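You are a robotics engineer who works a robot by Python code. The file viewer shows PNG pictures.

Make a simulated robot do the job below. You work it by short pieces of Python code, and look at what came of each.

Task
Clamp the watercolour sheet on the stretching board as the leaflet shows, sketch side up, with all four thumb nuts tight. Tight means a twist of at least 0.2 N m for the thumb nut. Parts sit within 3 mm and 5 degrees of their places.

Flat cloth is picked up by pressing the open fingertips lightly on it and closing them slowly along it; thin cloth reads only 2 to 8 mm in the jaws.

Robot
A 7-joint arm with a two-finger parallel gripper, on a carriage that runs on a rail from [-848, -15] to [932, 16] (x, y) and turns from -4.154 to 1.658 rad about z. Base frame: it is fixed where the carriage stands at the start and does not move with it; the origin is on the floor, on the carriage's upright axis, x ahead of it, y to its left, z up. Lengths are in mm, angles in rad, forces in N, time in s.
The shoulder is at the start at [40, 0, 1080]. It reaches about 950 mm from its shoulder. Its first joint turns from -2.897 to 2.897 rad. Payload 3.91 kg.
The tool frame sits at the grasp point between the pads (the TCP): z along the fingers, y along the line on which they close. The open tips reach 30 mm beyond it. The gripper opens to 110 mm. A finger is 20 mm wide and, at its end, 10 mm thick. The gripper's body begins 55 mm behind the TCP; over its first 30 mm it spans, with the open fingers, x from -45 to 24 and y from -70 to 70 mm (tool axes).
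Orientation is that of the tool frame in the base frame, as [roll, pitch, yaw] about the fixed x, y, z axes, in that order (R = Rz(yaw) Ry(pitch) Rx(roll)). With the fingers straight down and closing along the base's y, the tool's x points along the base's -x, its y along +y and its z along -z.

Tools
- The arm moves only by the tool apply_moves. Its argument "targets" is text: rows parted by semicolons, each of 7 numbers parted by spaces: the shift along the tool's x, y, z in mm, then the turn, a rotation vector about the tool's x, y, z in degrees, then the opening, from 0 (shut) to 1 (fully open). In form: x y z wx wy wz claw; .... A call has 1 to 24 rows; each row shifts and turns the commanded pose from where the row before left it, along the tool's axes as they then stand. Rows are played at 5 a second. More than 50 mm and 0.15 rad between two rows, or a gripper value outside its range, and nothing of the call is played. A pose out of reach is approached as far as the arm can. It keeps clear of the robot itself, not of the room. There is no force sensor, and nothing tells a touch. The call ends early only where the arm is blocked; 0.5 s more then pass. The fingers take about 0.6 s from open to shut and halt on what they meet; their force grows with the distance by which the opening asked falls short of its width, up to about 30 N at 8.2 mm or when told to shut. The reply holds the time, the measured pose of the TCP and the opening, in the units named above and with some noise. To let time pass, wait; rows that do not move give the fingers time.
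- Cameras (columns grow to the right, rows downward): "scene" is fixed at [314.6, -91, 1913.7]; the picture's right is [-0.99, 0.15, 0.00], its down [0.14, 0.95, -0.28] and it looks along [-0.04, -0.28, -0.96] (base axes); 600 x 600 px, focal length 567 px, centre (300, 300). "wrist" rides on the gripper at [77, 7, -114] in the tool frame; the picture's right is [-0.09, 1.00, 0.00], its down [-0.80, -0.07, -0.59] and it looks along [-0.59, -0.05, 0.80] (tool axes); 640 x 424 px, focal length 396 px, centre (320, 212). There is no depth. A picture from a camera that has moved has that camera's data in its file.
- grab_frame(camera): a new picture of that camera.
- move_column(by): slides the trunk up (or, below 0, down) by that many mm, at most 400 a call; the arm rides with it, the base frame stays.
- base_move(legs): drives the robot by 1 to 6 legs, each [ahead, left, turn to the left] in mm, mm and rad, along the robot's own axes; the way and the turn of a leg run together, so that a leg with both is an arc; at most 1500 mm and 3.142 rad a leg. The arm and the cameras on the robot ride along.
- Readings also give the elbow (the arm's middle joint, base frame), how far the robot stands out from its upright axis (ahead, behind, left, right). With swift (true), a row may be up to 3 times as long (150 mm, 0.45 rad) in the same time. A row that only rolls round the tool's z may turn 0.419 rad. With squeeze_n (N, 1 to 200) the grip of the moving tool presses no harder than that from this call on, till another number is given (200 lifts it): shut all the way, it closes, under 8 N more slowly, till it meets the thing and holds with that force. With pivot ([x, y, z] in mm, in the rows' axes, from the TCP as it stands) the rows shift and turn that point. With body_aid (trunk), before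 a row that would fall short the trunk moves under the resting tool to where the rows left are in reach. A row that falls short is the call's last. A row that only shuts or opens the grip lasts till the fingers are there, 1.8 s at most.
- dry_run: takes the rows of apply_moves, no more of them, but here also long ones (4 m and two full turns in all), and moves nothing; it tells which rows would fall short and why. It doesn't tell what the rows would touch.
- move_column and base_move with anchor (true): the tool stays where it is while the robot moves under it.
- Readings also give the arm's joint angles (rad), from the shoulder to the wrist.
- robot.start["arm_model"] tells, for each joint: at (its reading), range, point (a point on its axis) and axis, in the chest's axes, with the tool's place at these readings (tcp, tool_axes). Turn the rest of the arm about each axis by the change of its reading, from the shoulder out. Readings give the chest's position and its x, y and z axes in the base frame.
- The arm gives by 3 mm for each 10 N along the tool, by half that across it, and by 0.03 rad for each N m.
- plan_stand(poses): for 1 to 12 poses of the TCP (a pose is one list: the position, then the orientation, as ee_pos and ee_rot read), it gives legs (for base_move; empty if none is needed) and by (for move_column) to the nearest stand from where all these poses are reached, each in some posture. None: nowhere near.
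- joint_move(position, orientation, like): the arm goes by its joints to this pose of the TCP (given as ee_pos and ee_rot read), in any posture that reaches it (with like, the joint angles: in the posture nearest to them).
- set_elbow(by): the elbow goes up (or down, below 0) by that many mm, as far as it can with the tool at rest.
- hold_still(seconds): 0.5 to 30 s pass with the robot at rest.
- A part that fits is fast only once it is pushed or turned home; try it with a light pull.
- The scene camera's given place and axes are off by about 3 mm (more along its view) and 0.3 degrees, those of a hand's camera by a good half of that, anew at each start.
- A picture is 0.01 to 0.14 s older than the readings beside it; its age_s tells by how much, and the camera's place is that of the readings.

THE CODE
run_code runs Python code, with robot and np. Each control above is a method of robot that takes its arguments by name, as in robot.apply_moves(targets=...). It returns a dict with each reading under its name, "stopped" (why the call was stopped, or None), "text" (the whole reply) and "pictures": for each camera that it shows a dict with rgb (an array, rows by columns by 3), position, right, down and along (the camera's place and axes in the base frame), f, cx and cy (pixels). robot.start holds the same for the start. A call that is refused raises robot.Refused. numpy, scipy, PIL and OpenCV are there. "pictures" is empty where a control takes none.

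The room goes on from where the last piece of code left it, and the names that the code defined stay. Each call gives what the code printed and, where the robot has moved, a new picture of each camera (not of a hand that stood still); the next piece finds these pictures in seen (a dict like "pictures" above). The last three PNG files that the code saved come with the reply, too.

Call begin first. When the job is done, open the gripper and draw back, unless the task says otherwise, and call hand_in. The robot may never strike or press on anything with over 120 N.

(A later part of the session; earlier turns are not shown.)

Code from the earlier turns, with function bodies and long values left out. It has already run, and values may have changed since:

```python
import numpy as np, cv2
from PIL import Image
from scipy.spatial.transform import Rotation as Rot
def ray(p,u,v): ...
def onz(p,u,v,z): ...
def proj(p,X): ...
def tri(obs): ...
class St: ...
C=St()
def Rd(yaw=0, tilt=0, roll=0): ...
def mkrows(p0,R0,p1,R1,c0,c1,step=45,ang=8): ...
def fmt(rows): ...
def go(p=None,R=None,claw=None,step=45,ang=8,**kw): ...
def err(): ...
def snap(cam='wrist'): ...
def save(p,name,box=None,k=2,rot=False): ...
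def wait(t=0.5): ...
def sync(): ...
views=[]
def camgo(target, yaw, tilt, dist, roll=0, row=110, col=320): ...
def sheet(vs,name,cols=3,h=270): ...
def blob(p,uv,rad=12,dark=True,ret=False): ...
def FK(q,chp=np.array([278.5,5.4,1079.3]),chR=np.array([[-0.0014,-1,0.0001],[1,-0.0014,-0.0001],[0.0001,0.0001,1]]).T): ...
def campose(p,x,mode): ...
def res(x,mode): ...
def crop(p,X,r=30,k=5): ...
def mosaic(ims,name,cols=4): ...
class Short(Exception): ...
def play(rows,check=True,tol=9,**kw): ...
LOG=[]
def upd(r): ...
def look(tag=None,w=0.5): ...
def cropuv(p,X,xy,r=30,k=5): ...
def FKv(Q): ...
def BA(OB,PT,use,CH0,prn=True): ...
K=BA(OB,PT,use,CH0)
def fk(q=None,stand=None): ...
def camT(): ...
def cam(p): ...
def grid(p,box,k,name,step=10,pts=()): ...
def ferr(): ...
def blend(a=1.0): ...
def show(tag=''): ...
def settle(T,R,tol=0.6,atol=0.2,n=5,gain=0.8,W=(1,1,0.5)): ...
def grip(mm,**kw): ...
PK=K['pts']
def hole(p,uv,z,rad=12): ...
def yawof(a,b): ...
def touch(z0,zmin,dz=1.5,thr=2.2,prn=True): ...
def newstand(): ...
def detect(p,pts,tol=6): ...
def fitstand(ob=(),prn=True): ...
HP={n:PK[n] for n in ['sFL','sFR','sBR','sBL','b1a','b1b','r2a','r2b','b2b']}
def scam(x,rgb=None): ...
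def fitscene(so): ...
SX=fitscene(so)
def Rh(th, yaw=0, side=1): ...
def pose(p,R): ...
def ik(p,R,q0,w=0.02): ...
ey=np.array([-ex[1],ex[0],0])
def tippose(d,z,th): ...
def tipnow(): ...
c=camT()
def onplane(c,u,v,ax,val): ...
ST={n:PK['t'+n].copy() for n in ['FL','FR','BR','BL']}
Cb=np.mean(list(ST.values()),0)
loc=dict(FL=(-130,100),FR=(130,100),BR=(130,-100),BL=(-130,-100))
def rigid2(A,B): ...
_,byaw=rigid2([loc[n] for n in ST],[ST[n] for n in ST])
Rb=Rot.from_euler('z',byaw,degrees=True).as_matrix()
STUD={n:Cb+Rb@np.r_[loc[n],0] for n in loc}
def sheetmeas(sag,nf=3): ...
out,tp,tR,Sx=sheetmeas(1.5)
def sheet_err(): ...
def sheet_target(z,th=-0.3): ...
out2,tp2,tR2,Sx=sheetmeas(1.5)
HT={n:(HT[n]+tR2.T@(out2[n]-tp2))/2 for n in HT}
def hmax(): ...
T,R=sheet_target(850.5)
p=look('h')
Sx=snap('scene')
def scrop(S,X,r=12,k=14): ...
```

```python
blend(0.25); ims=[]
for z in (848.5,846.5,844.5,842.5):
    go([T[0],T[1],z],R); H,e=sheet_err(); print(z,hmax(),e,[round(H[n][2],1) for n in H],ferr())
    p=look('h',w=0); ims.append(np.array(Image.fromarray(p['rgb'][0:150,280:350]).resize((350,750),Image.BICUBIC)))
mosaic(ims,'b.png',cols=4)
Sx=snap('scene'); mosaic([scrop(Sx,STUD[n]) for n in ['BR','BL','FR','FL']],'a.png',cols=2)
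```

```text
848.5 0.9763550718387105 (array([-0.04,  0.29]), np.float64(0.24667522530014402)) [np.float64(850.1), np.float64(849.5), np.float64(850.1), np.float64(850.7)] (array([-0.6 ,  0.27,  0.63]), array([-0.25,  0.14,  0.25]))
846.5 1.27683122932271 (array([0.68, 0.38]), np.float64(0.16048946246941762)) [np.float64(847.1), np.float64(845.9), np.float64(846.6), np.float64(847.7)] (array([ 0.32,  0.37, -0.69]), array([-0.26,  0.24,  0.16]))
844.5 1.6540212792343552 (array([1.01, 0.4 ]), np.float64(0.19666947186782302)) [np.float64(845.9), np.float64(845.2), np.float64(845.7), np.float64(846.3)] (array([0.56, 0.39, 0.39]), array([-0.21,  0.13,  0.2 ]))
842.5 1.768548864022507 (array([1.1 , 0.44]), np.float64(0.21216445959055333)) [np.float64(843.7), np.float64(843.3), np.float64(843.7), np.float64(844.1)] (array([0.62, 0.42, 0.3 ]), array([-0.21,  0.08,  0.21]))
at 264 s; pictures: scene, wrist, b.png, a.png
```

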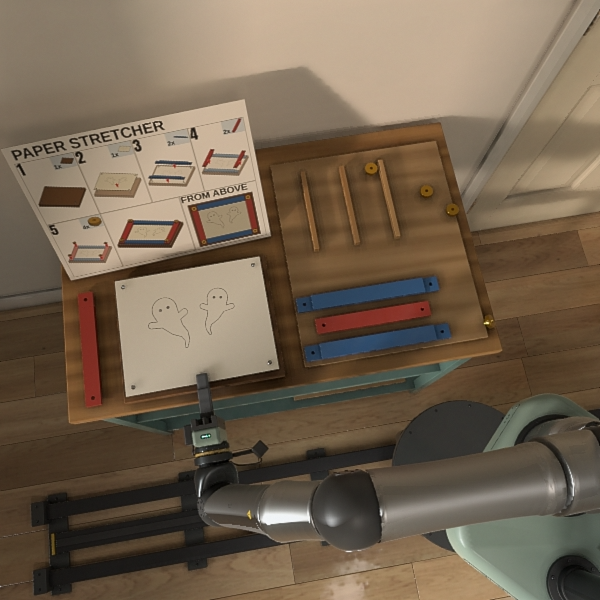

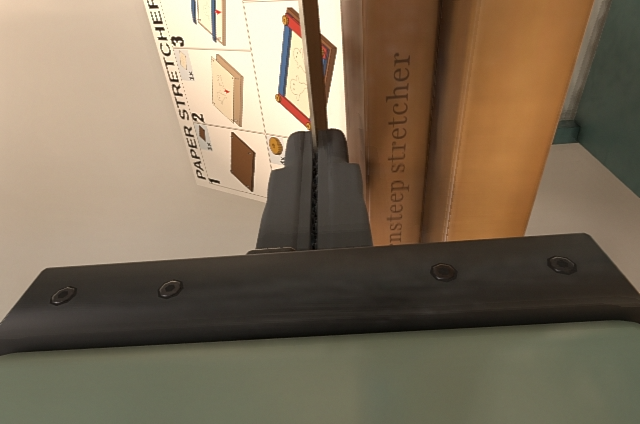

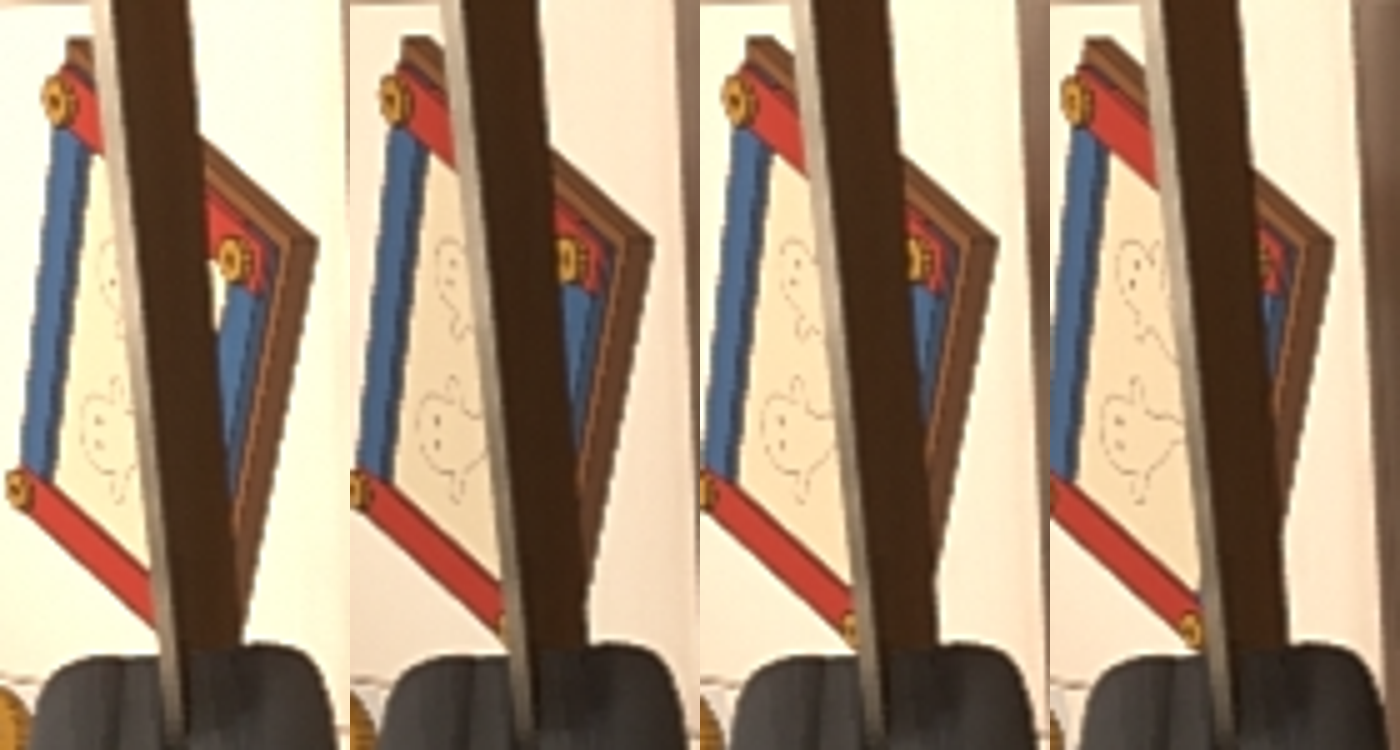

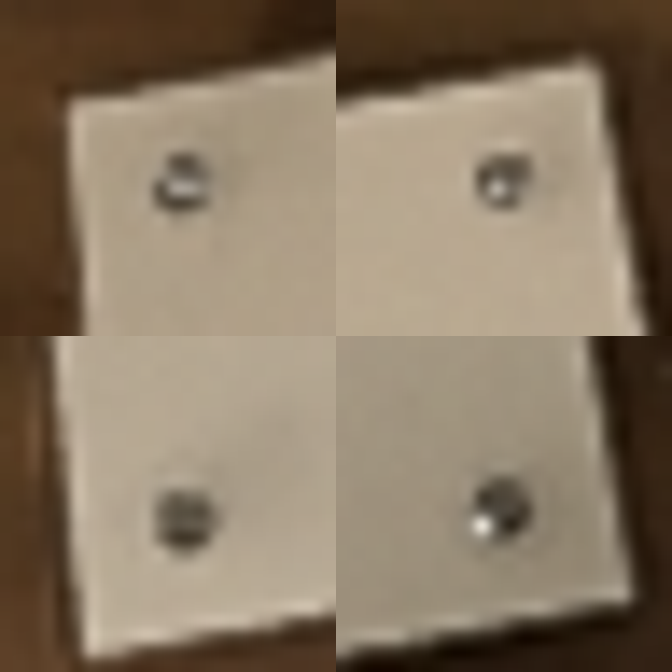

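```python
for z in (841,839.5):
    go([T[0]-0.6,T[1]-0.3,z],R); print(z,hmax(),ferr())
go(C.cp+[0,0,2.0],claw=5/110); wait(0.5); print(C.gap,ferr()); p=look('h',w=0); save(p,'a.png',(240,0,420,260),3)
go(C.cp+[0,0,2.0],claw=9/110); wait(0.5); print(C.gap,ferr())
go(C.cp+ey*10,step=2); show(); p=look('h',w=0); save(p,'b.png',(240,0,420,260),3)
```

```text
841 1.191063341282387 (array([ 0.57,  0.72, -0.35]), array([-0.21,  0.13,  0.22]))
839.5 1.4421507994477962 (array([0.9 , 0.37, 1.22]), array([-0.26,  0.08,  0.21]))
4.7 (array([0.69, 0.34, 0.34]), array([-0.26,  0.08,  0.2 ]))
9.5 (array([-0.23,  0.26,  0.17]), array([-0.15,  0.14,  0.22]))
 t 268.0 fk [ 466.39 -245.84  836.83] cmd [ 466.13 -245.96  843.5 ] err [ 0.27  0.13 -6.67] [-0.18  0.12  0.21] gap 9.5 q [-0.8   1.33 -0.04  1.31 -1.59  1.53  1.07]
at 268 s; pictures: scene, wrist, a.png, b.png
```

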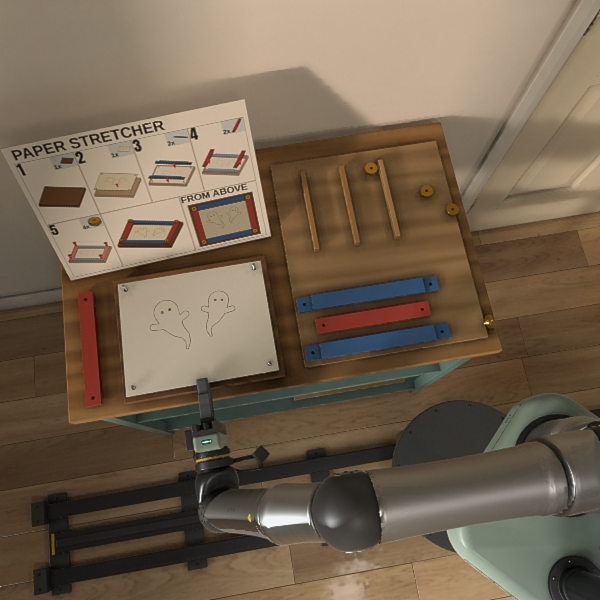

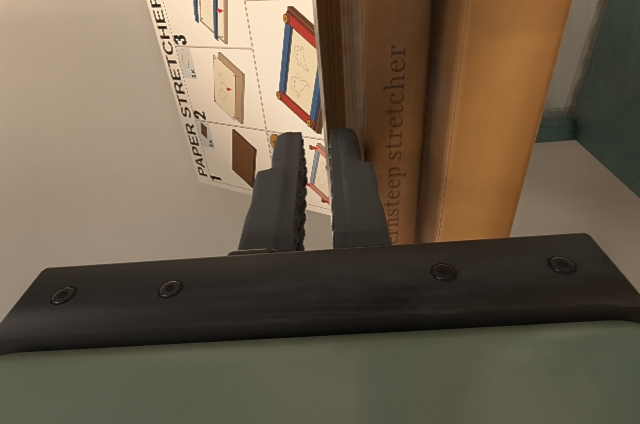

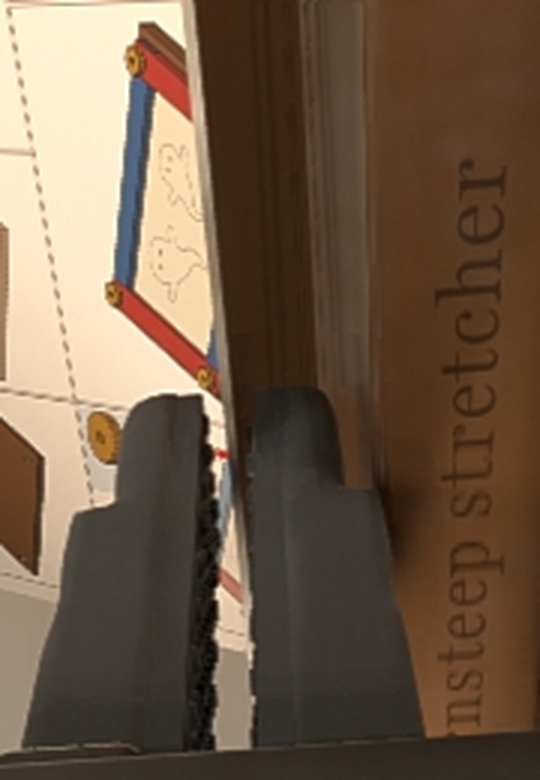

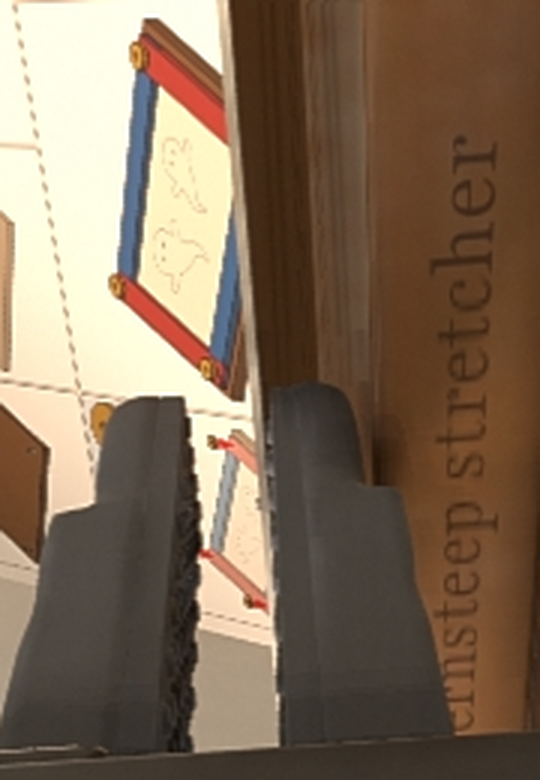

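```python
print(C.r['text'])
print([l['ch'][2] for l in LOG[-25:]])
```

```text
time_s: 268.0
ee_pos: [466.1, -245.8, 841.1]
ee_rot: [-1.562, 0.0, -3.109]
finger_gap: 9.5
joint angles: [-0.798, 1.332, -0.04, 1.307, -1.587, 1.527, 1.068]
elbow: [252.1, -29.1, 1138.1]
joints allow a turn about the tool's z of: [1.92, -4.014]
trunk travel left (down, up): [-524.0, 66.0]
robot x, y, heading: [-155.8, -2.2, -0.791]
stands out: [981.0, 710.0, 1017.0, 734.0]
chest position: [-153.6, -1.8, 1083.8]
chest axes: [[0.7039, -0.7103, 0.0], [0.7103, 0.7039, -0.0001], [0.0001, 0.0, 1.0]]
[np.float64(1078.2), np.float64(1078.2), np.float64(1078.2), np.float64(1078.2), np.float64(1078.2), np.float64(1078.2), np.float64(1078.2), np.float64(1078.2), np.float64(1078.2), np.float64(1078.2), np.float64(1078.2), np.float64(1078.2), np.float64(1078.2), np.float64(1078.3), np.float64(1078.2), np.float64(1078.2), np.float64(1078.2), np.float64(1078.2), np.float64(1078.2), np.float64(1078.2), np.float64(1078.2), np.float64(1078.2), np.float64(1078.2), np.float64(1078.2), np.float64(1083.8)]
at 268 s; pictures: none, as the robot has not moved
```

```python
AUTO={}
C.chz=1078.2
def upd(r):
    C.r=r; C.p=np.array(r['ee_pos'],float); C.R=Rot.from_euler('xyz',r['ee_rot']).as_matrix(); C.gap=r['finger_gap']; C.q=np.array(r['joint angles'])
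    if r.get('stopped'): print('STOPPED:',r['stopped'])
    z=r['chest position'][2]
    if C.stand in K['ch'] and abs(z-C.chz)>0.35:
        old=C.stand; C.stand=max(K['ch'])+1; K['ch'][C.stand]=K['ch'][old].copy(); AUTO[C.stand]=z; print('trunk',C.chz,'->',z)
    C.chz=z
    if not LOG or np.abs(LOG[-1]['p']-C.p).max()>0.25 or LOG[-1]['stand']!=C.stand:
        LOG.append(dict(stand=C.stand,p=C.p.copy(),R=C.R.copy(),q=C.q.copy(),ch=np.array(r['chest position']),cR=np.array(r['chest axes']).T))
    if C.stand in AUTO:
        L=[l for l in LOG if l['stand']==C.stand]; z0=K['ch'][C.stand][2]
        zs=[z0+l['p'][2]-fk(l['q'])[0][2] for l in L]+[AUTO[C.stand]]
        K['ch'][C.stand][2]=np.mean(zs)
    return r
LOG.pop(); wait(); show()
go(C.cp+ey*12,step=1.5); show(); p=look('h'); save(p,'b.png',(240,0,420,260),3)
go(C.cp+ey*30+[0,0,20],step=10); show()
```

```text
trunk 1078.2 -> 1083.8
 t 268.5 fk [ 467.25 -245.82  842.01] cmd [ 466.13 -245.96  843.5 ] err [ 1.13  0.14 -1.49] [-0.11  0.01  0.32] gap 9.5 q [-0.8   1.33 -0.04  1.31 -1.59  1.52  1.07]
 t 270.4 fk [ 466.   -233.3   842.59] cmd [ 465.91 -233.96  843.5 ] err [ 0.09  0.66 -0.91] [-0.14  0.13  0.23] gap 9.4 q [-0.81  1.33 -0.03  1.31 -1.57  1.54  1.07]
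 t 272.1 fk [ 465.07 -203.63  862.33] cmd [ 465.37 -203.97  863.5 ] err [-0.3   0.34 -1.17] [-0.22  0.04  0.24] gap 9.4 q [-0.85  1.28 -0.02  1.35 -1.54  1.58  1.06]
at 272 s; pictures: scene, wrist, b.png
```

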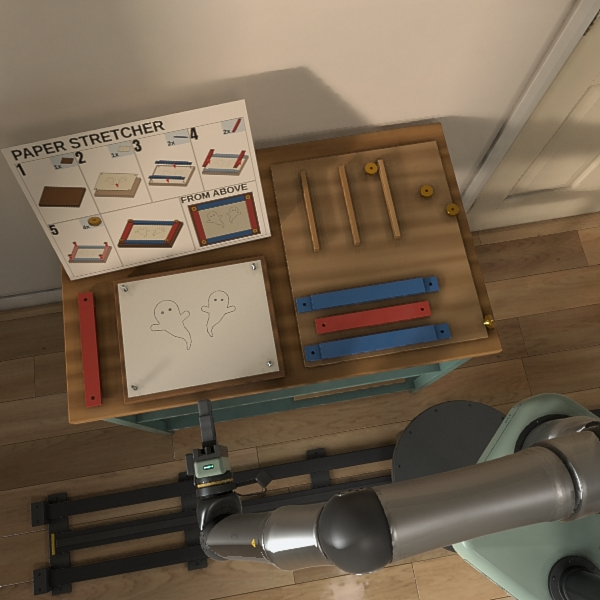

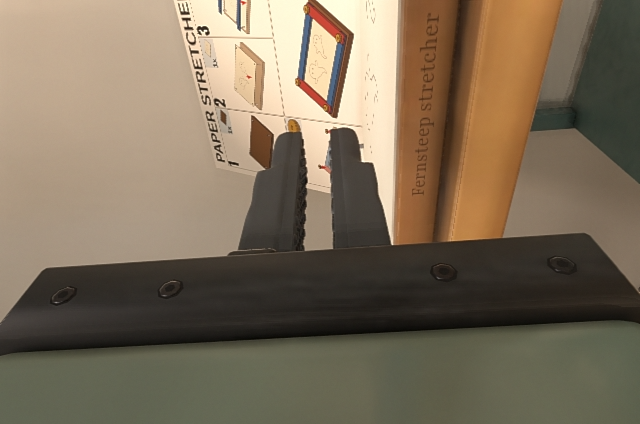

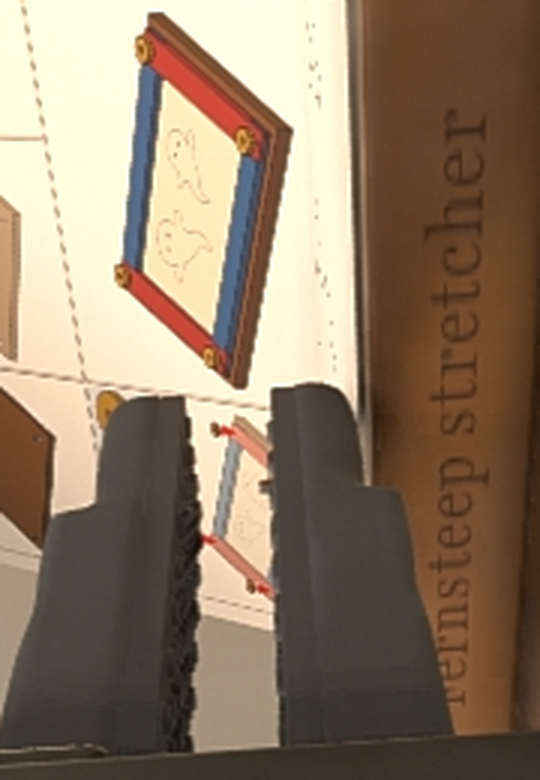

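```python
go([440,-230,990]); go([330,-330,1020],Rh(45,1.6,-1)); go([250,-380,1020],Rd(91),claw=1); show()
def drive(dx,turn=0):
    h=C.r['robot x, y, heading'][2]; v=Rot.from_euler('z',-h).as_matrix()@np.array([dx,dx*0.0174,0])
    legs=[[float(v[0]),float(v[1]),0]]+([[0,0,turn]] if turn else [])
    r=robot.base_move(legs=legs); C.stand=max(K['ch'])+1; upd(r)
    cR=np.array(r['chest axes']).T
    K['ch'][C.stand]=np.r_[r['chest position'],0,0,np.arctan2(cR[1,0],cR[0,0])]; C.cp,C.cR=fk(); print(r['text'])
drive(170)
```

```text
t 276.7 fk [ 249.32 -380.92 1017.84] cmd [ 250. -380. 1020.] err [-0.68 -0.92 -2.16] [-0.18 -0.18  0.27] gap 109.9 q [ 0.31  0.49  0.45  1.76 -0.26  0.95 -0.56]
time_s: 278.4
ee_pos: [420.0, -378.7, 1017.2]
ee_rot: [-3.137, 0.001, -3.12]
finger_gap: 109.9
joint angles: [0.307, 0.492, 0.452, 1.758, -0.26, 0.946, -0.562]
elbow: [156.6, -205.9, 1400.1]
trunk travel left (down, up): [-528.0, 62.0]
robot x, y, heading: [15.2, 0.0, -0.793]
stands out: [863.0, 828.0, 894.0, 857.0]
chest position: [17.2, -1.0, 1083.3]
chest axes: [[0.7038, -0.7104, -0.0003], [0.7104, 0.7038, 0.0001], [0.0001, -0.0003, 1.0]]
at 278 s; pictures: scene, wrist
```

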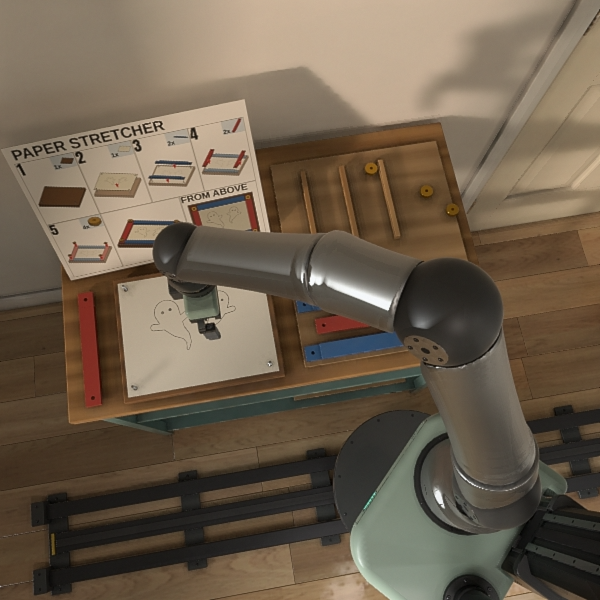

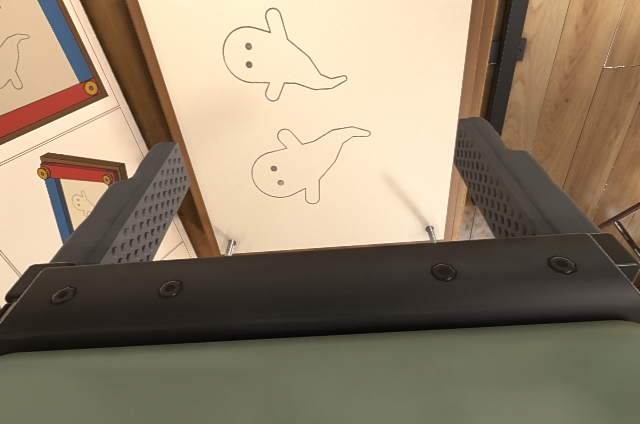

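```python
go([500,-400,1080],Rd(0,tilt=-25)); p=look('leaf'); save(p,'a.png',(0,0,640,270),2.5,rot=True)
sv3={}
for n,yaw in [('BR',60),('FR',90),('FL',90),('BL',60)]:
    T,R=camgo(STUD[n],yaw,0,215,row=90); go(T,R); sv3[n]=look('stud'+n)
mosaic([grid(dict(rgb=crop(cam(sv3[n]),STUD[n],r=30,k=1)[0]),(0,0,60,60),8,None,step=100,pts=[proj(cam(sv3[n]),STUD[n])-crop(cam(sv3[n]),STUD[n])[1]]) for n in sv3],'b.png',cols=2)
ob=[];bv=[]
for tg,yaw,tilt,dist in [([240,-350,815],60,0,260),([10,-370,815],20,0,260),([125,-365,815],0,5,310)]:
    T,R=camgo(tg,yaw,tilt,dist); go(T,R); p=look('st3'); bv.append(p); ob+=detect(p,{n:HP[n] for n in HP if n[0]!='s'})
sheet(bv,'c.png',cols=2)
```

```text
trunk 1083.4 -> 1084.3
at 296 s; pictures: scene, wrist, a.png, b.png, c.png
```

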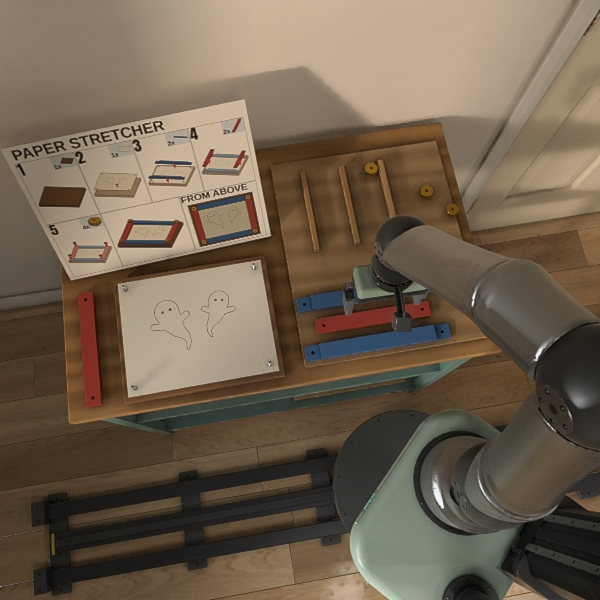

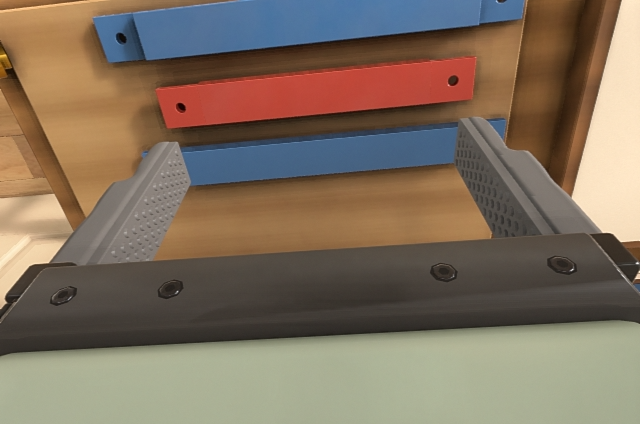

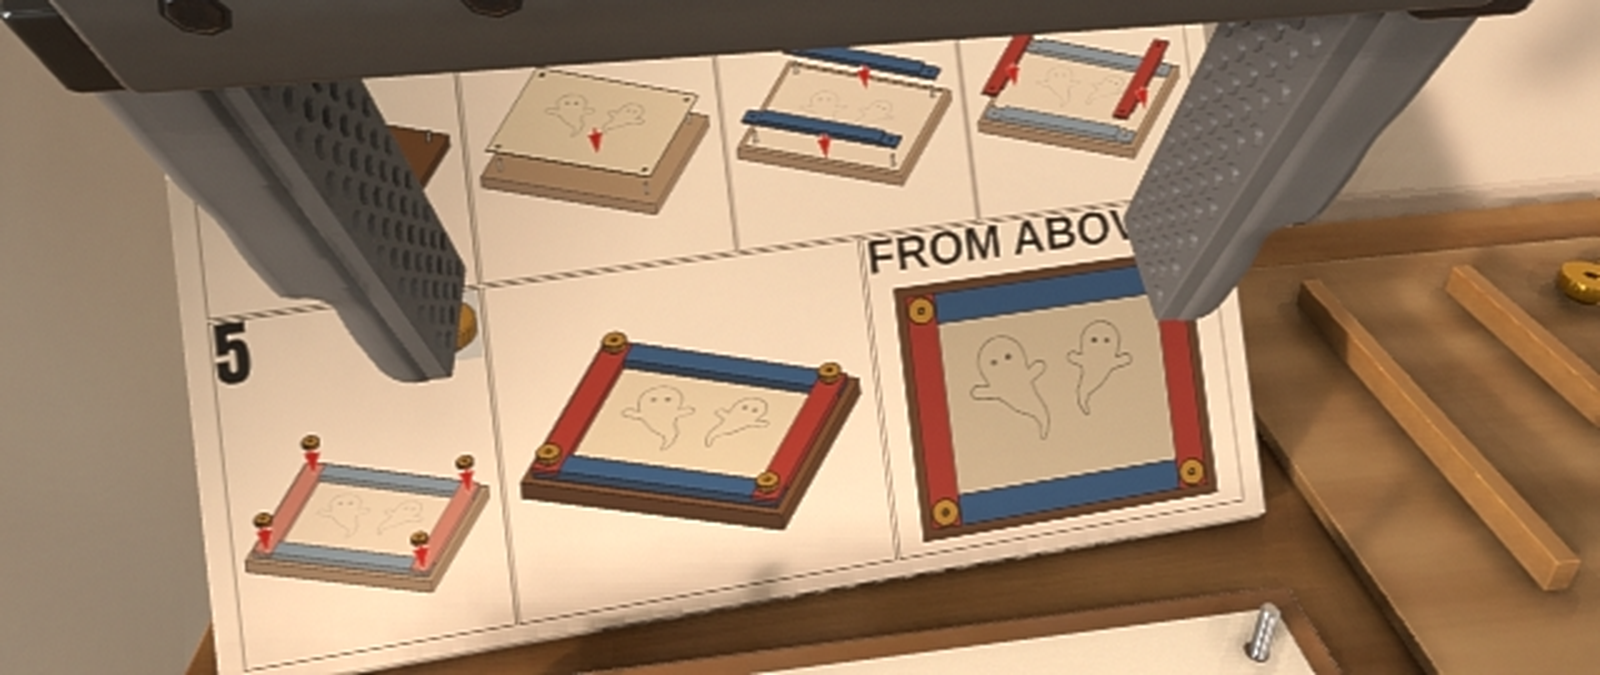

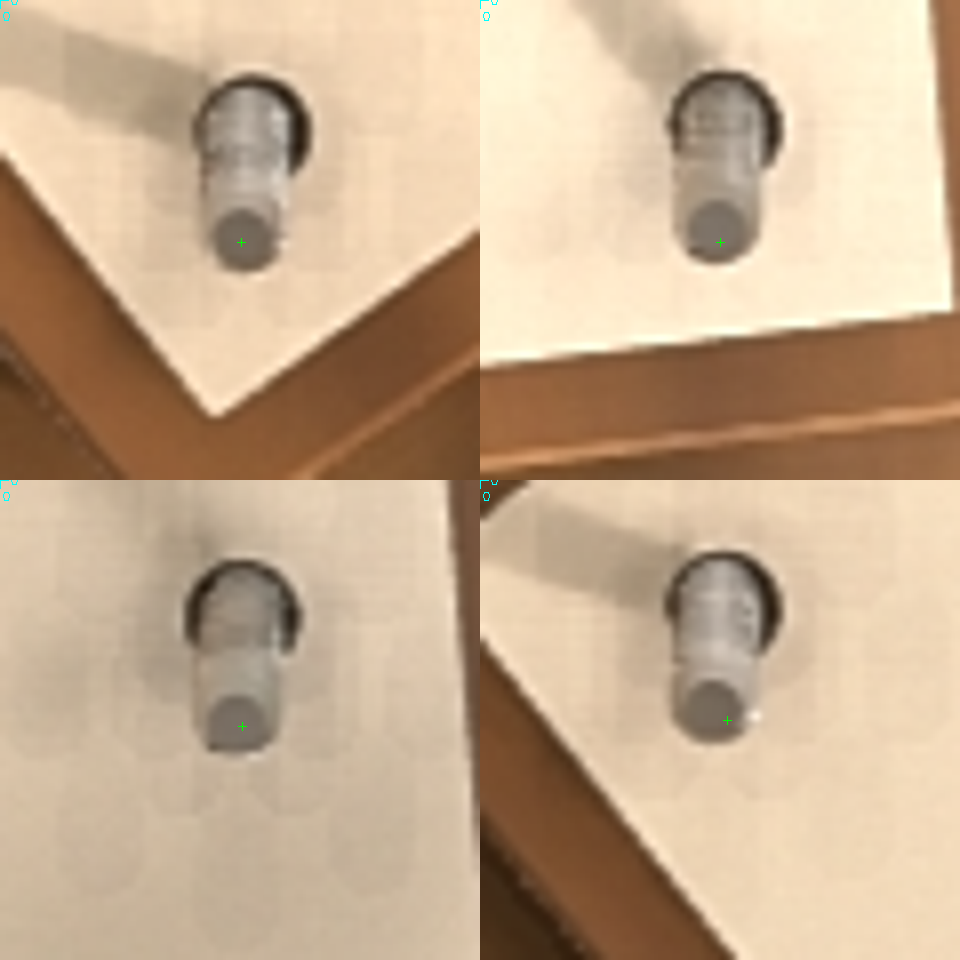

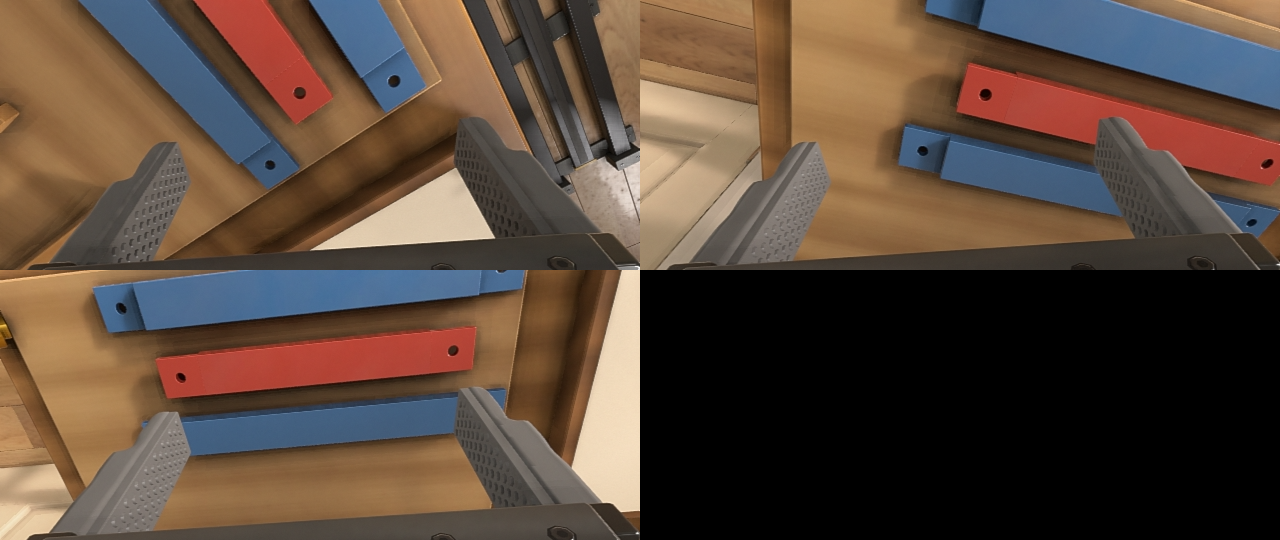

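```python
def merge(a,b):
    for l in LOG+views:
        if l['stand']==a: l['stand']=b
    AUTO.pop(a,None); K['ch'].pop(a); C.stand=b
print(C.stand,[(p['tag'],p['stand']) for p in views[-8:]])
tops=dict(BR=(243,238),FR=(236,231),FL=(235,241),BL=(234,232))
for n in sv3:
    o=crop(cam(sv3[n]),STUD[n])[1]; ob.append((sv3[n],STUD[n],np.array(o)+np.array(tops[n])/8))
merge(C.stand,C.stand-1)
import inspect
def upd(r):
    C.r=r; C.p=np.array(r['ee_pos'],float); C.R=Rot.from_euler('xyz',r['ee_rot']).as_matrix(); C.gap=r['finger_gap']; C.q=np.array(r['joint angles'])
    if r.get('stopped'): print('STOPPED:',r['stopped'])
    z=r['chest position'][2]
    if C.stand in K['ch'] and abs(z-C.chz)>0.35:
        print('trunk reading',C.chz,'->',z)
        if abs(z-K['ch'][C.stand][2])>2.3:
            old=C.stand; C.stand=max(K['ch'])+1; K['ch'][C.stand]=K['ch'][old].copy(); AUTO[C.stand]=z
    C.chz=z
    if not LOG or np.abs(LOG[-1]['p']-C.p).max()>0.25 or LOG[-1]['stand']!=C.stand:
        LOG.append(dict(stand=C.stand,p=C.p.copy(),R=C.R.copy(),q=C.q.copy(),ch=np.array(r['chest position']),cR=np.array(r['chest axes']).T))
    if C.stand in AUTO:
        L=[l for l in LOG if l['stand']==C.stand]; z0=K['ch'][C.stand][2]
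        K['ch'][C.stand][2]=np.mean([z0+l['p'][2]-fk(l['q'])[0][2] for l in L]+[AUTO[C.stand]])
    return r
fitstand(ob); ob3=list(ob)
print([np.round(proj(cam(p),X)-b,1) for p,X,b in ob])
PK['b2a']=hole(bv[2],(121,38),813.4); print('b2a',PK['b2a'],np.linalg.norm(PK['b2a']-PK['b2b']),yawof(PK['b2a'],PK['b2b']))
def settle(T,R,tol=0.6,atol=0.25,n=4,gain=0.45,W=(1,1,0.3)):
    T=np.array(T,float)
    for i in range(n):
        p,Rm=fk(); e=(p-T)*W; w=np.degrees(Rot.from_matrix(Rm@R.T).as_rotvec())
        if np.linalg.norm(e)<tol and np.linalg.norm(w)<atol: return True
        blend(gain); go(T,R)
    return False
blend()
cb=(PK['b1a']+PK['b1b'])/2; yb=yawof(PK['b1a'],PK['b1b']); print(cb,yb)
go([cb[0],cb[1],900],Rd(90+yb),claw=42/110); blend(0.5); T=np.array([cb[0],cb[1],858]); go(T,Rd(90+yb),step=20); settle(T,Rd(90+yb),n=3); show()
p=look('x'); cp=cam(p)
grid(p,(200,0,500,270),4,'a.png',step=20,pts=[proj(cp,[x,cb[1]+y+(x-cb[0])*np.tan(np.radians(yb)),819.6]) for x in range(70,190,10) for y in(-15,15)])
```

```text
5 [('leaf', 5), ('studBR', 5), ('studFR', 5), ('studFL', 5), ('studBL', 5), ('st3', 5), ('st3', 5), ('st3', 5)]
stand [  17.77   -0.48 1083.5     0.07   -0.2  -790.35] shift [ 0.57  0.52  0.2   0.07 -0.2  -0.29] 14 11 img res 0.5308052721167101
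[array([0. , 0.1]), array([-0. ,  0.3]), array([-0.,  0.]), array([-0.8,  0.1]), array([-1.1, -0.1]), array([ 0.1, -0.6]), array([ 0.5, -0.8]), array([-1.4,  0.3]), array([-0.2,  0.5]), array([ 0. , -0.2]), array([0.4, 0.9])]
b2a [  -7.14 -305.67  813.4 ] 259.7076119461213 1.0870130798627724
[ 124.44 -402.95  813.43] 0.99163493497717
trunk reading 1084.3 -> 1083.9
 t 301.8 fk [ 124.64 -402.1   857.  ] cmd [ 124.44 -402.95  858.  ] err [ 0.2   0.85 -1.  ] [-0.21  0.35 -0.02] gap 42.3 q [ 0.83  0.56  0.29  2.27 -0.46  0.36 -0.95]
at 302 s; pictures: scene, wrist, a.png
```

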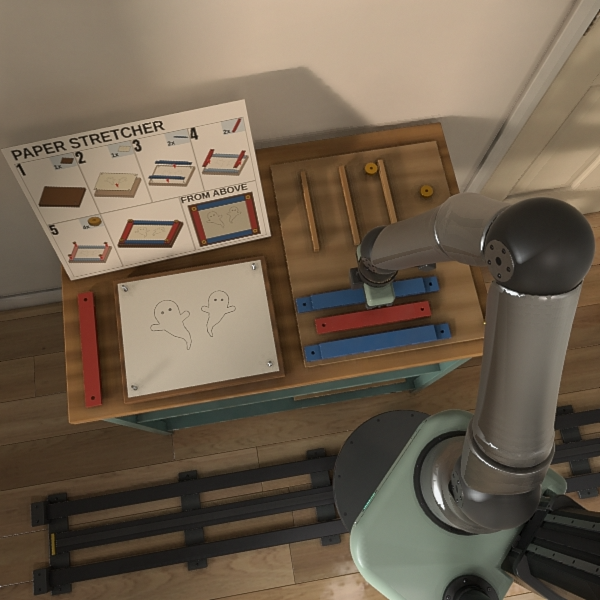

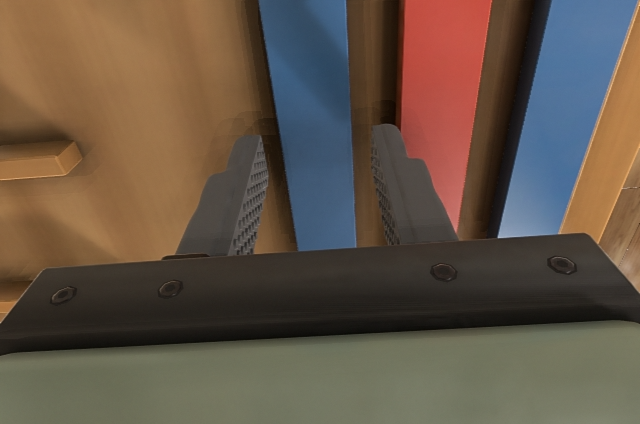

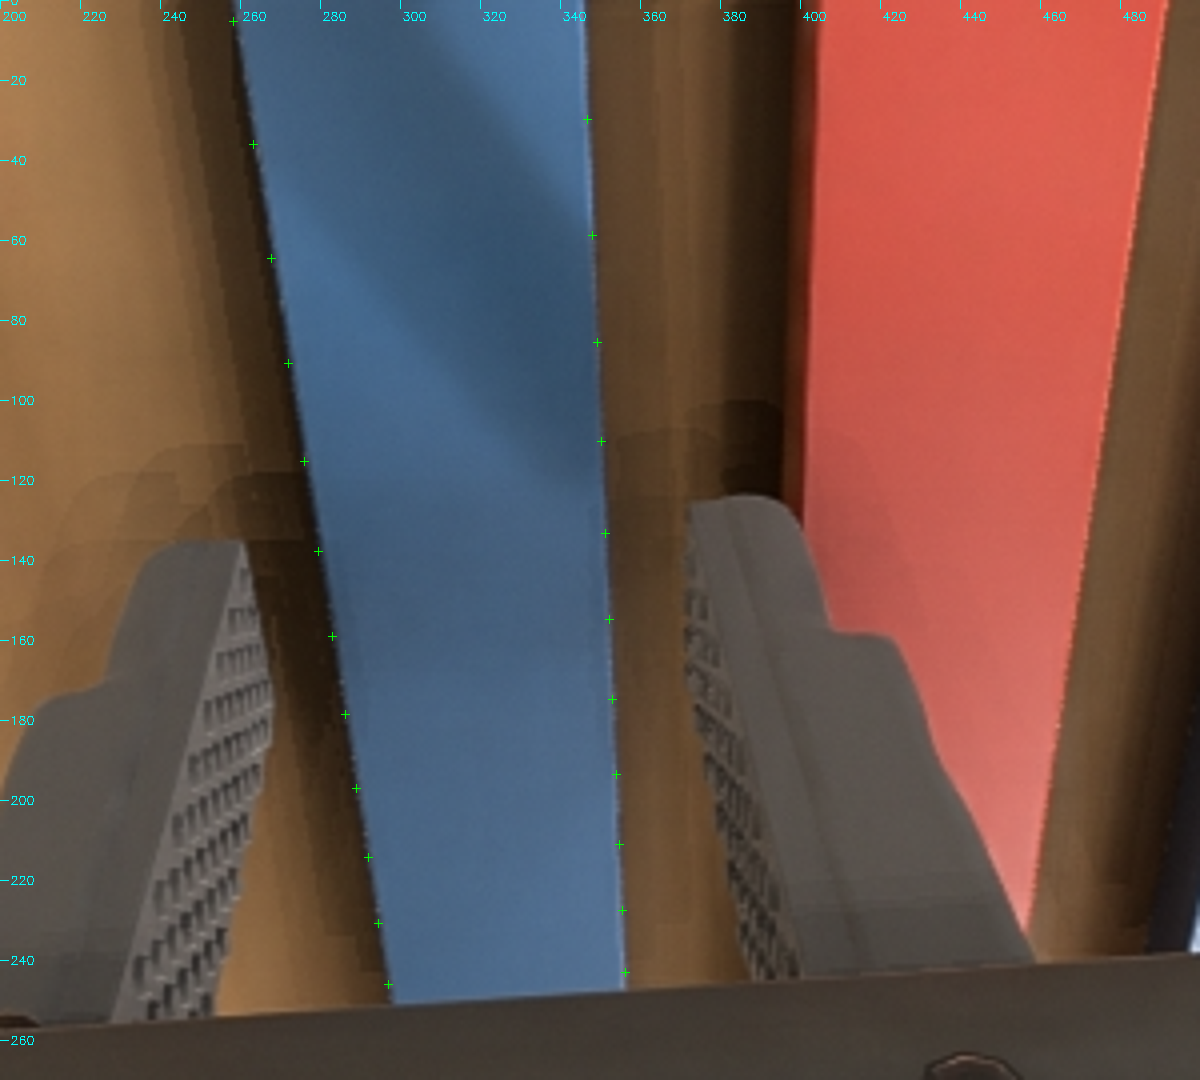

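```python
def baredges(p,col='b',zt=20.5):
    a=p['rgb'].astype(float); g=(a[...,2]-a[...,0]) if col=='b' else (a[...,0]-1.6*a[...,1])
    c=camT(); L=[];Rr=[]
    for v in list(range(3,118,3))+list(range(200,244,3)):
        for sg,out in((-1,L),(1,Rr)):
            o,d=ray(c,320,v); x=(o+d*(zt-o[2])/d[2])[0]; u0=int(proj(c,[x,sg*15,zt])[0])
            lum=a[v,u0-6:u0+7]; w=g[v-1:v+2,u0-6:u0+7].mean(0); dd=np.diff(w)*(-sg); k=np.argmax(dd)
            if k<1 or k>len(dd)-2 or dd[k]<5: continue
            ww=np.clip(dd[max(k-2,0):k+3],0,None); u=u0-6+1+(np.arange(max(k-2,0),min(k+3,len(dd)))*ww).sum()/ww.sum()
            out.append(onplane(c,u,v+0.5,2,zt))
    res=[]
    for E in(L,Rr):
        E=np.array(E); m=np.ones(len(E),bool)
        for it in range(3):
            k=np.polyfit(E[m,0],E[m,1],1); r_=E[:,1]-np.polyval(k,E[:,0]); m=np.abs(r_)<max(0.12,2*r_[m].std())
        res.append(k)
    res=np.array(res); 
    return dict(yaw=np.degrees(res[:,0].mean()),y0=res[:,1].mean(),width=res[1,1]-res[0,1],conv=np.degrees(res[1,0]-res[0,0]))
def pickbar(cb,yb,zg,col,ztop):
    T=np.array([cb[0],cb[1],zg]); go(T,step=8); settle(T,C.cR,n=2); show('down')
    print('gap',grip(0,squeeze_n=200)); wait(); tp,tR=fk(); show('gripped')
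    cen=tR.T@(np.array([cb[0],cb[1],ztop])-tp); up=tR.T@np.array([0,0,-1.]); print('centre in tool',cen,'tilt',np.degrees(up[:2]))
    p0=look('x',w=0); print(baredges(p0,col,cen[2]))
    go(C.cp+[0,0,30],step=10); p=look('x'); be=baredges(p,col,cen[2]); print(be)
    return cen,up,be
cen,up,be=pickbar(cb,yb,840.3,'b',819.4)
```

```text
down t 304.4 fk [ 124.51 -402.95  839.92] cmd [ 124.44 -402.95  840.3 ] err [ 0.06 -0.01 -0.38] [ 0.14 -0.29  0.03] gap 42.3 q [ 0.82  0.61  0.27  2.26 -0.48  0.33 -0.94]
gap 29.1
gripped t 306.0 fk [ 124.16 -401.56  840.48] cmd [ 124.44 -402.95  840.3 ] err [-0.28  1.39  0.18] [ 0.19 -0.24 -0.05] gap 29.1 q [ 0.82  0.6   0.27  2.26 -0.48  0.33 -0.94]
centre in tool [-0.17 -1.46 21.08] tilt [ 0.24 -0.18]
{'yaw': np.float64(0.05341176131163497), 'y0': np.float64(0.08712362124582729), 'width': np.float64(30.24051297335098), 'conv': np.float64(0.1098721686350345)}
{'yaw': np.float64(0.043628578091276314), 'y0': np.float64(0.11805996913674477), 'width': np.float64(30.074985869971268), 'conv': np.float64(0.1382656418773064)}
at 308 s; pictures: scene, wrist
```

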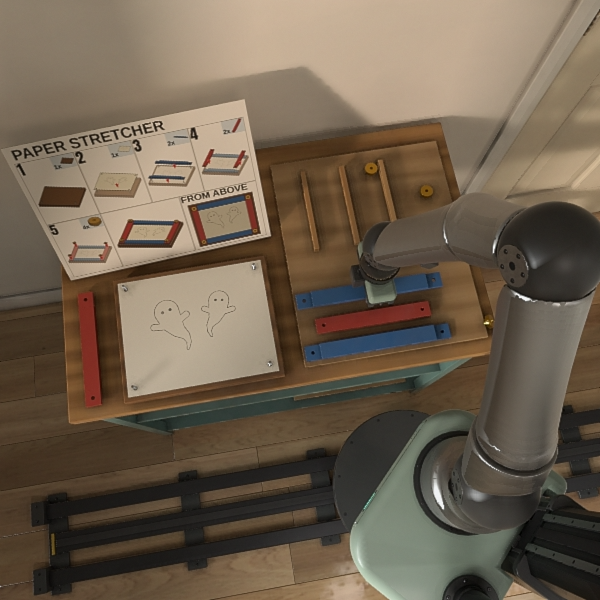

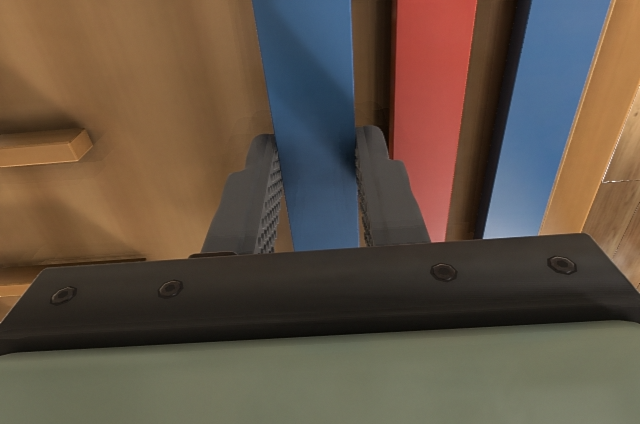

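```python
def barframe(cen,up,be,half):
    ax=np.array([1,np.radians(be['yaw']),0.]); ax[2]=-(ax[:2]@up[:2])/up[2]; ax/=np.linalg.norm(ax)
    c0=np.array([cen[0],be['y0'],cen[2]+9.0])
    return dict(c=c0,ax=ax,half=half,zb=cen[2]+12)
def bartarget(B,A1,A2,zbot):
    # A1 at +x of the tool, A2 at -x
    d=A1-A2; d[2]=0; d/=np.linalg.norm(d); Rw=np.c_[d,np.cross([0,0,-1.],d),[0,0,-1.]]
    yb_=np.cross([0,0,1.],B['ax']); yb_/=np.linalg.norm(yb_); Rt=np.c_[B['ax'],yb_,np.cross(B['ax'],yb_)]
    R=Rw@Rt.T; T=(A1+A2)/2-R@B['c']; T[2]=zbot+B['zb']; return T,R
def barerr(B,A1,A2):
    tp,tR=fk(); return [(tp+tR@(B['c']+sg*B['half']*B['ax'])-A)[:2] for sg,A in((1,A1),(-1,A2))]
def baralign(B,A1,A2,zbot,tol=0.8,n=6):
    T,R=bartarget(B,A1,A2,zbot)
    for i in range(n):
        e=barerr(B,A1,A2); print(e,fk()[0][2])
        if max(map(np.linalg.norm,e))<tol: break
        blend(0.4); go(T,R)
    return T,R
B=barframe(cen,up,be,130); A1,A2=STUD['BL'],STUD['BR']
T,R=bartarget(B,A1,A2,850); print(T)
go([C.cp[0],C.cp[1],925],step=25); go([T[0],T[1],925],R,step=30); blend(0.6); go(T+[0,0,12],R,step=15); blend(0.4); go(T,R,step=6)
T,R=baralign(B,A1,A2,850); show()
Sx=snap('scene'); mosaic([scrop(Sx,STUD[n],16,12) for n in ['BR','BL']],'a.png',cols=2)
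sc=scam(SX)
for A in (A1,A2):
    X=A.copy(); X[2]=fk()[0][2]-B['zb']+6; b=blob(Sx,proj(sc,X),5); print(None if b is None else onz(sc,*b,X[2])-X)
```

```text
[ 472.82 -485.39  883.08]
trunk reading 1083.9 -> 1083.1
[array([0.75, 0.04]), array([ 0.76, -0.37])] 883.8855987780776
[array([0.75, 0.04]), array([ 0.76, -0.37])] 883.8855987780776
[array([ 1.12, -0.01]), array([1.07, 1.49])] 883.5068916608656
[array([ 0.25, -0.35]), array([ 0.27, -0.8 ])] 882.9182599464375
[array([-0.43,  0.71]), array([-0.42,  0.43])] 882.6028660417533
[array([-0.  ,  0.04]), array([ 0.01, -0.41])] 883.172125094198
 t 315.5 fk [ 472.91 -485.68  883.17] cmd [ 472.82 -485.39  883.08] err [ 0.09 -0.28  0.1 ] [ 0.19  0.17 -0.1 ] gap 29.1 q [ 0.28  0.95  0.42  1.35 -0.42  0.93 -0.58]
None
None
at 316 s; pictures: scene, wrist, a.png
```

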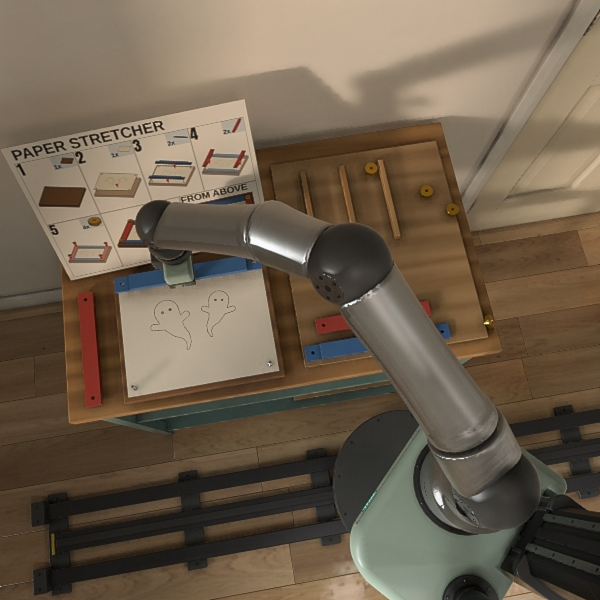

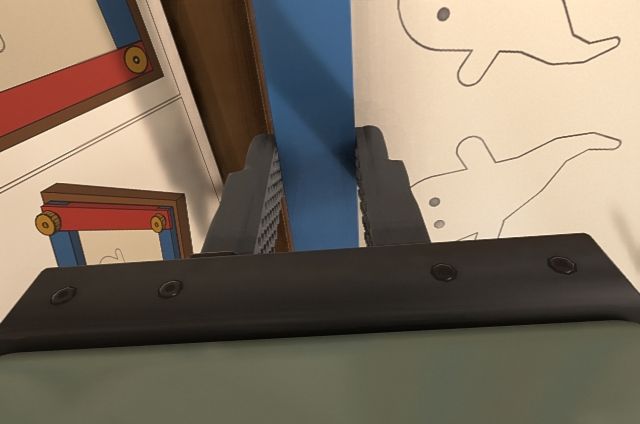

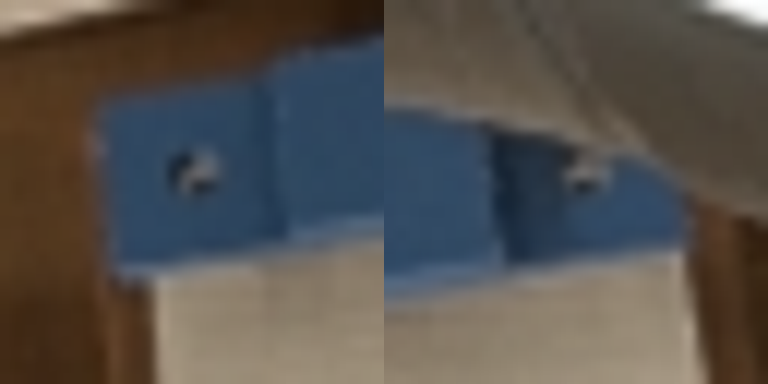

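```python
def barlower(B,A1,A2,col,zs,be0):
    for zb in zs:
        T,R=bartarget(B,A1,A2,zb); go(T,R); e=ferr(); p=look('x',w=0); be=baredges(p,col,B['zb']-12)
        print(zb,'zbot %.1f'%(fk()[0][2]-B['zb']),'ez %.1f'%e[0][2],barerr(B,A1,A2),'conv %.2f yaw %.2f w %.2f'%(be['conv']-be0['conv'],be['yaw'],be['width']))
        if e[0][2]>2.0 or abs(be['conv']-be0['conv'])>0.25: print('held up'); return False
    return True
barlower(B,A1,A2,'b',[848,846,844,842,839,835,831,827,825,823.5,822],be)
```

```text
848 zbot 848.0 ez 0.0 [array([-0.79, -0.72]), array([-0.78, -1.16])] conv 0.03 yaw 0.03 w 29.90
846 zbot 846.2 ez 0.2 [array([-0.25, -0.38]), array([-0.24, -0.66])] conv 0.02 yaw 0.03 w 29.90
844 zbot 843.3 ez -0.7 [array([-0.73, -0.52]), array([-0.72, -0.99])] conv 0.02 yaw 0.03 w 29.92
842 zbot 842.1 ez 0.1 [array([-0.86, -0.21]), array([-0.85, -0.6 ])] conv 0.02 yaw 0.03 w 29.92
839 zbot 838.9 ez -0.1 [array([-0.27, -0.53]), array([-0.26, -1.25])] conv 0.03 yaw 0.02 w 29.96
835 zbot 835.0 ez 0.0 [array([-0.32, -0.15]), array([-0.32, -0.33])] conv 0.03 yaw 0.02 w 29.98
831 zbot 830.5 ez -0.5 [array([-0.56, -0.51]), array([-0.55, -1.04])] conv 0.02 yaw 0.03 w 30.02
827 zbot 826.5 ez -0.5 [array([0.52, 1.3 ]), array([0.53, 0.95])] conv 0.03 yaw 0.02 w 30.03
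825 zbot 824.1 ez -0.9 [array([0.69, 0.43]), array([0.69, 0.68])] conv 0.01 yaw 0.02 w 30.04
823.5 zbot 823.8 ez 0.3 [array([ 0.22, -0.35]), array([ 0.22, -0.39])] conv -0.01 yaw 0.03 w 30.06
822 zbot 823.8 ez 1.8 [array([ 0.42, -0.47]), array([ 0.42, -0.51])] conv -0.01 yaw 0.03 w 30.05
at 321 s; pictures: scene, wrist
```

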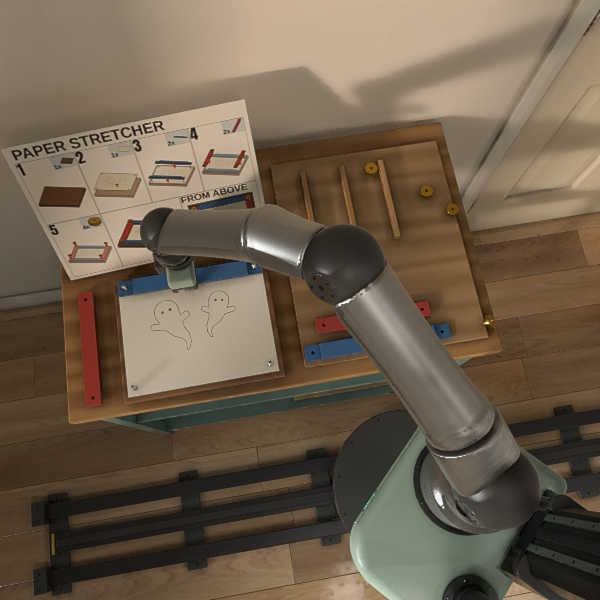

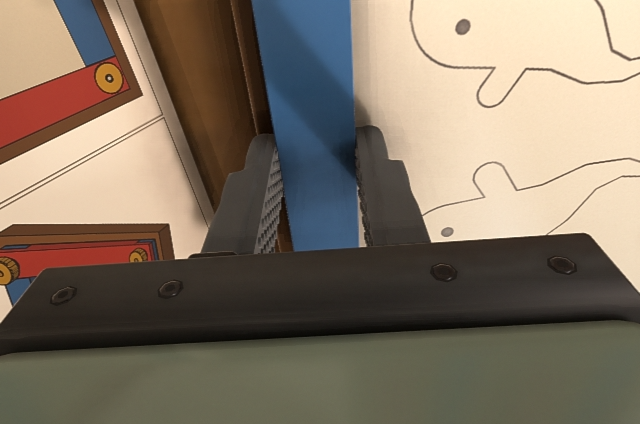

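```python
def release(B,A1,A2,zb,op=42):
    T,R=bartarget(B,A1,A2,zb); go(T,R); grip(op); go(C.cp+[0,0,25],step=10); go(C.cp+[0,0,50])
release(B,A1,A2,824)
T,R=camgo([125,-303,813],1,5,300,row=70); go([250,-330,980],Rd(45),claw=1); go(T,R); p=look('b2')
a=hole(p,proj(cam(p),PK['b2a']),813.4); b=hole(p,proj(cam(p),PK['b2b']),813.4); print(a,b,PK['b2a'],PK['b2b'],np.linalg.norm(a-b))
cb=(a+b+PK['b2a']+PK['b2b'])/4; yb=(yawof(a,b)+yawof(PK['b2a'],PK['b2b']))/2; print(cb,yb)
def hoverbar(cb,yb,ztop,op=41):
    R=Rd(90+yb); go([cb[0],cb[1],ztop+85],R,claw=op/110); blend(0.6); T=np.array([cb[0],cb[1],ztop+39]); go(T,R,step=20); settle(T,R,n=2); show()
    p=look('x'); cp=cam(p); Rz=Rot.from_euler('z',yb,degrees=True).as_matrix()
    grid(p,(200,0,500,270),3,'a.png',step=20,pts=[proj(cp,np.r_[cb[:2],ztop]+Rz@[x,y,0]) for x in range(-60,70,10) for y in(-15,15)])
hoverbar(cb,yb,819.4)
```

```text
Traceback (most recent call last):
  File "code55", line 6, in <module>
    a=hole(p,proj(cam(p),PK['b2a']),813.4); b=hole(p,proj(cam(p),PK['b2b']),813.4); print(a,b,PK['b2a'],PK['b2b'],np.linalg.norm(a-b))
  File "code27", line 5, in hole
    return onz(cam(p),*b,z)
TypeError: Value after * must be an iterable, not NoneType
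at 328 s; pictures: scene, wrist
```

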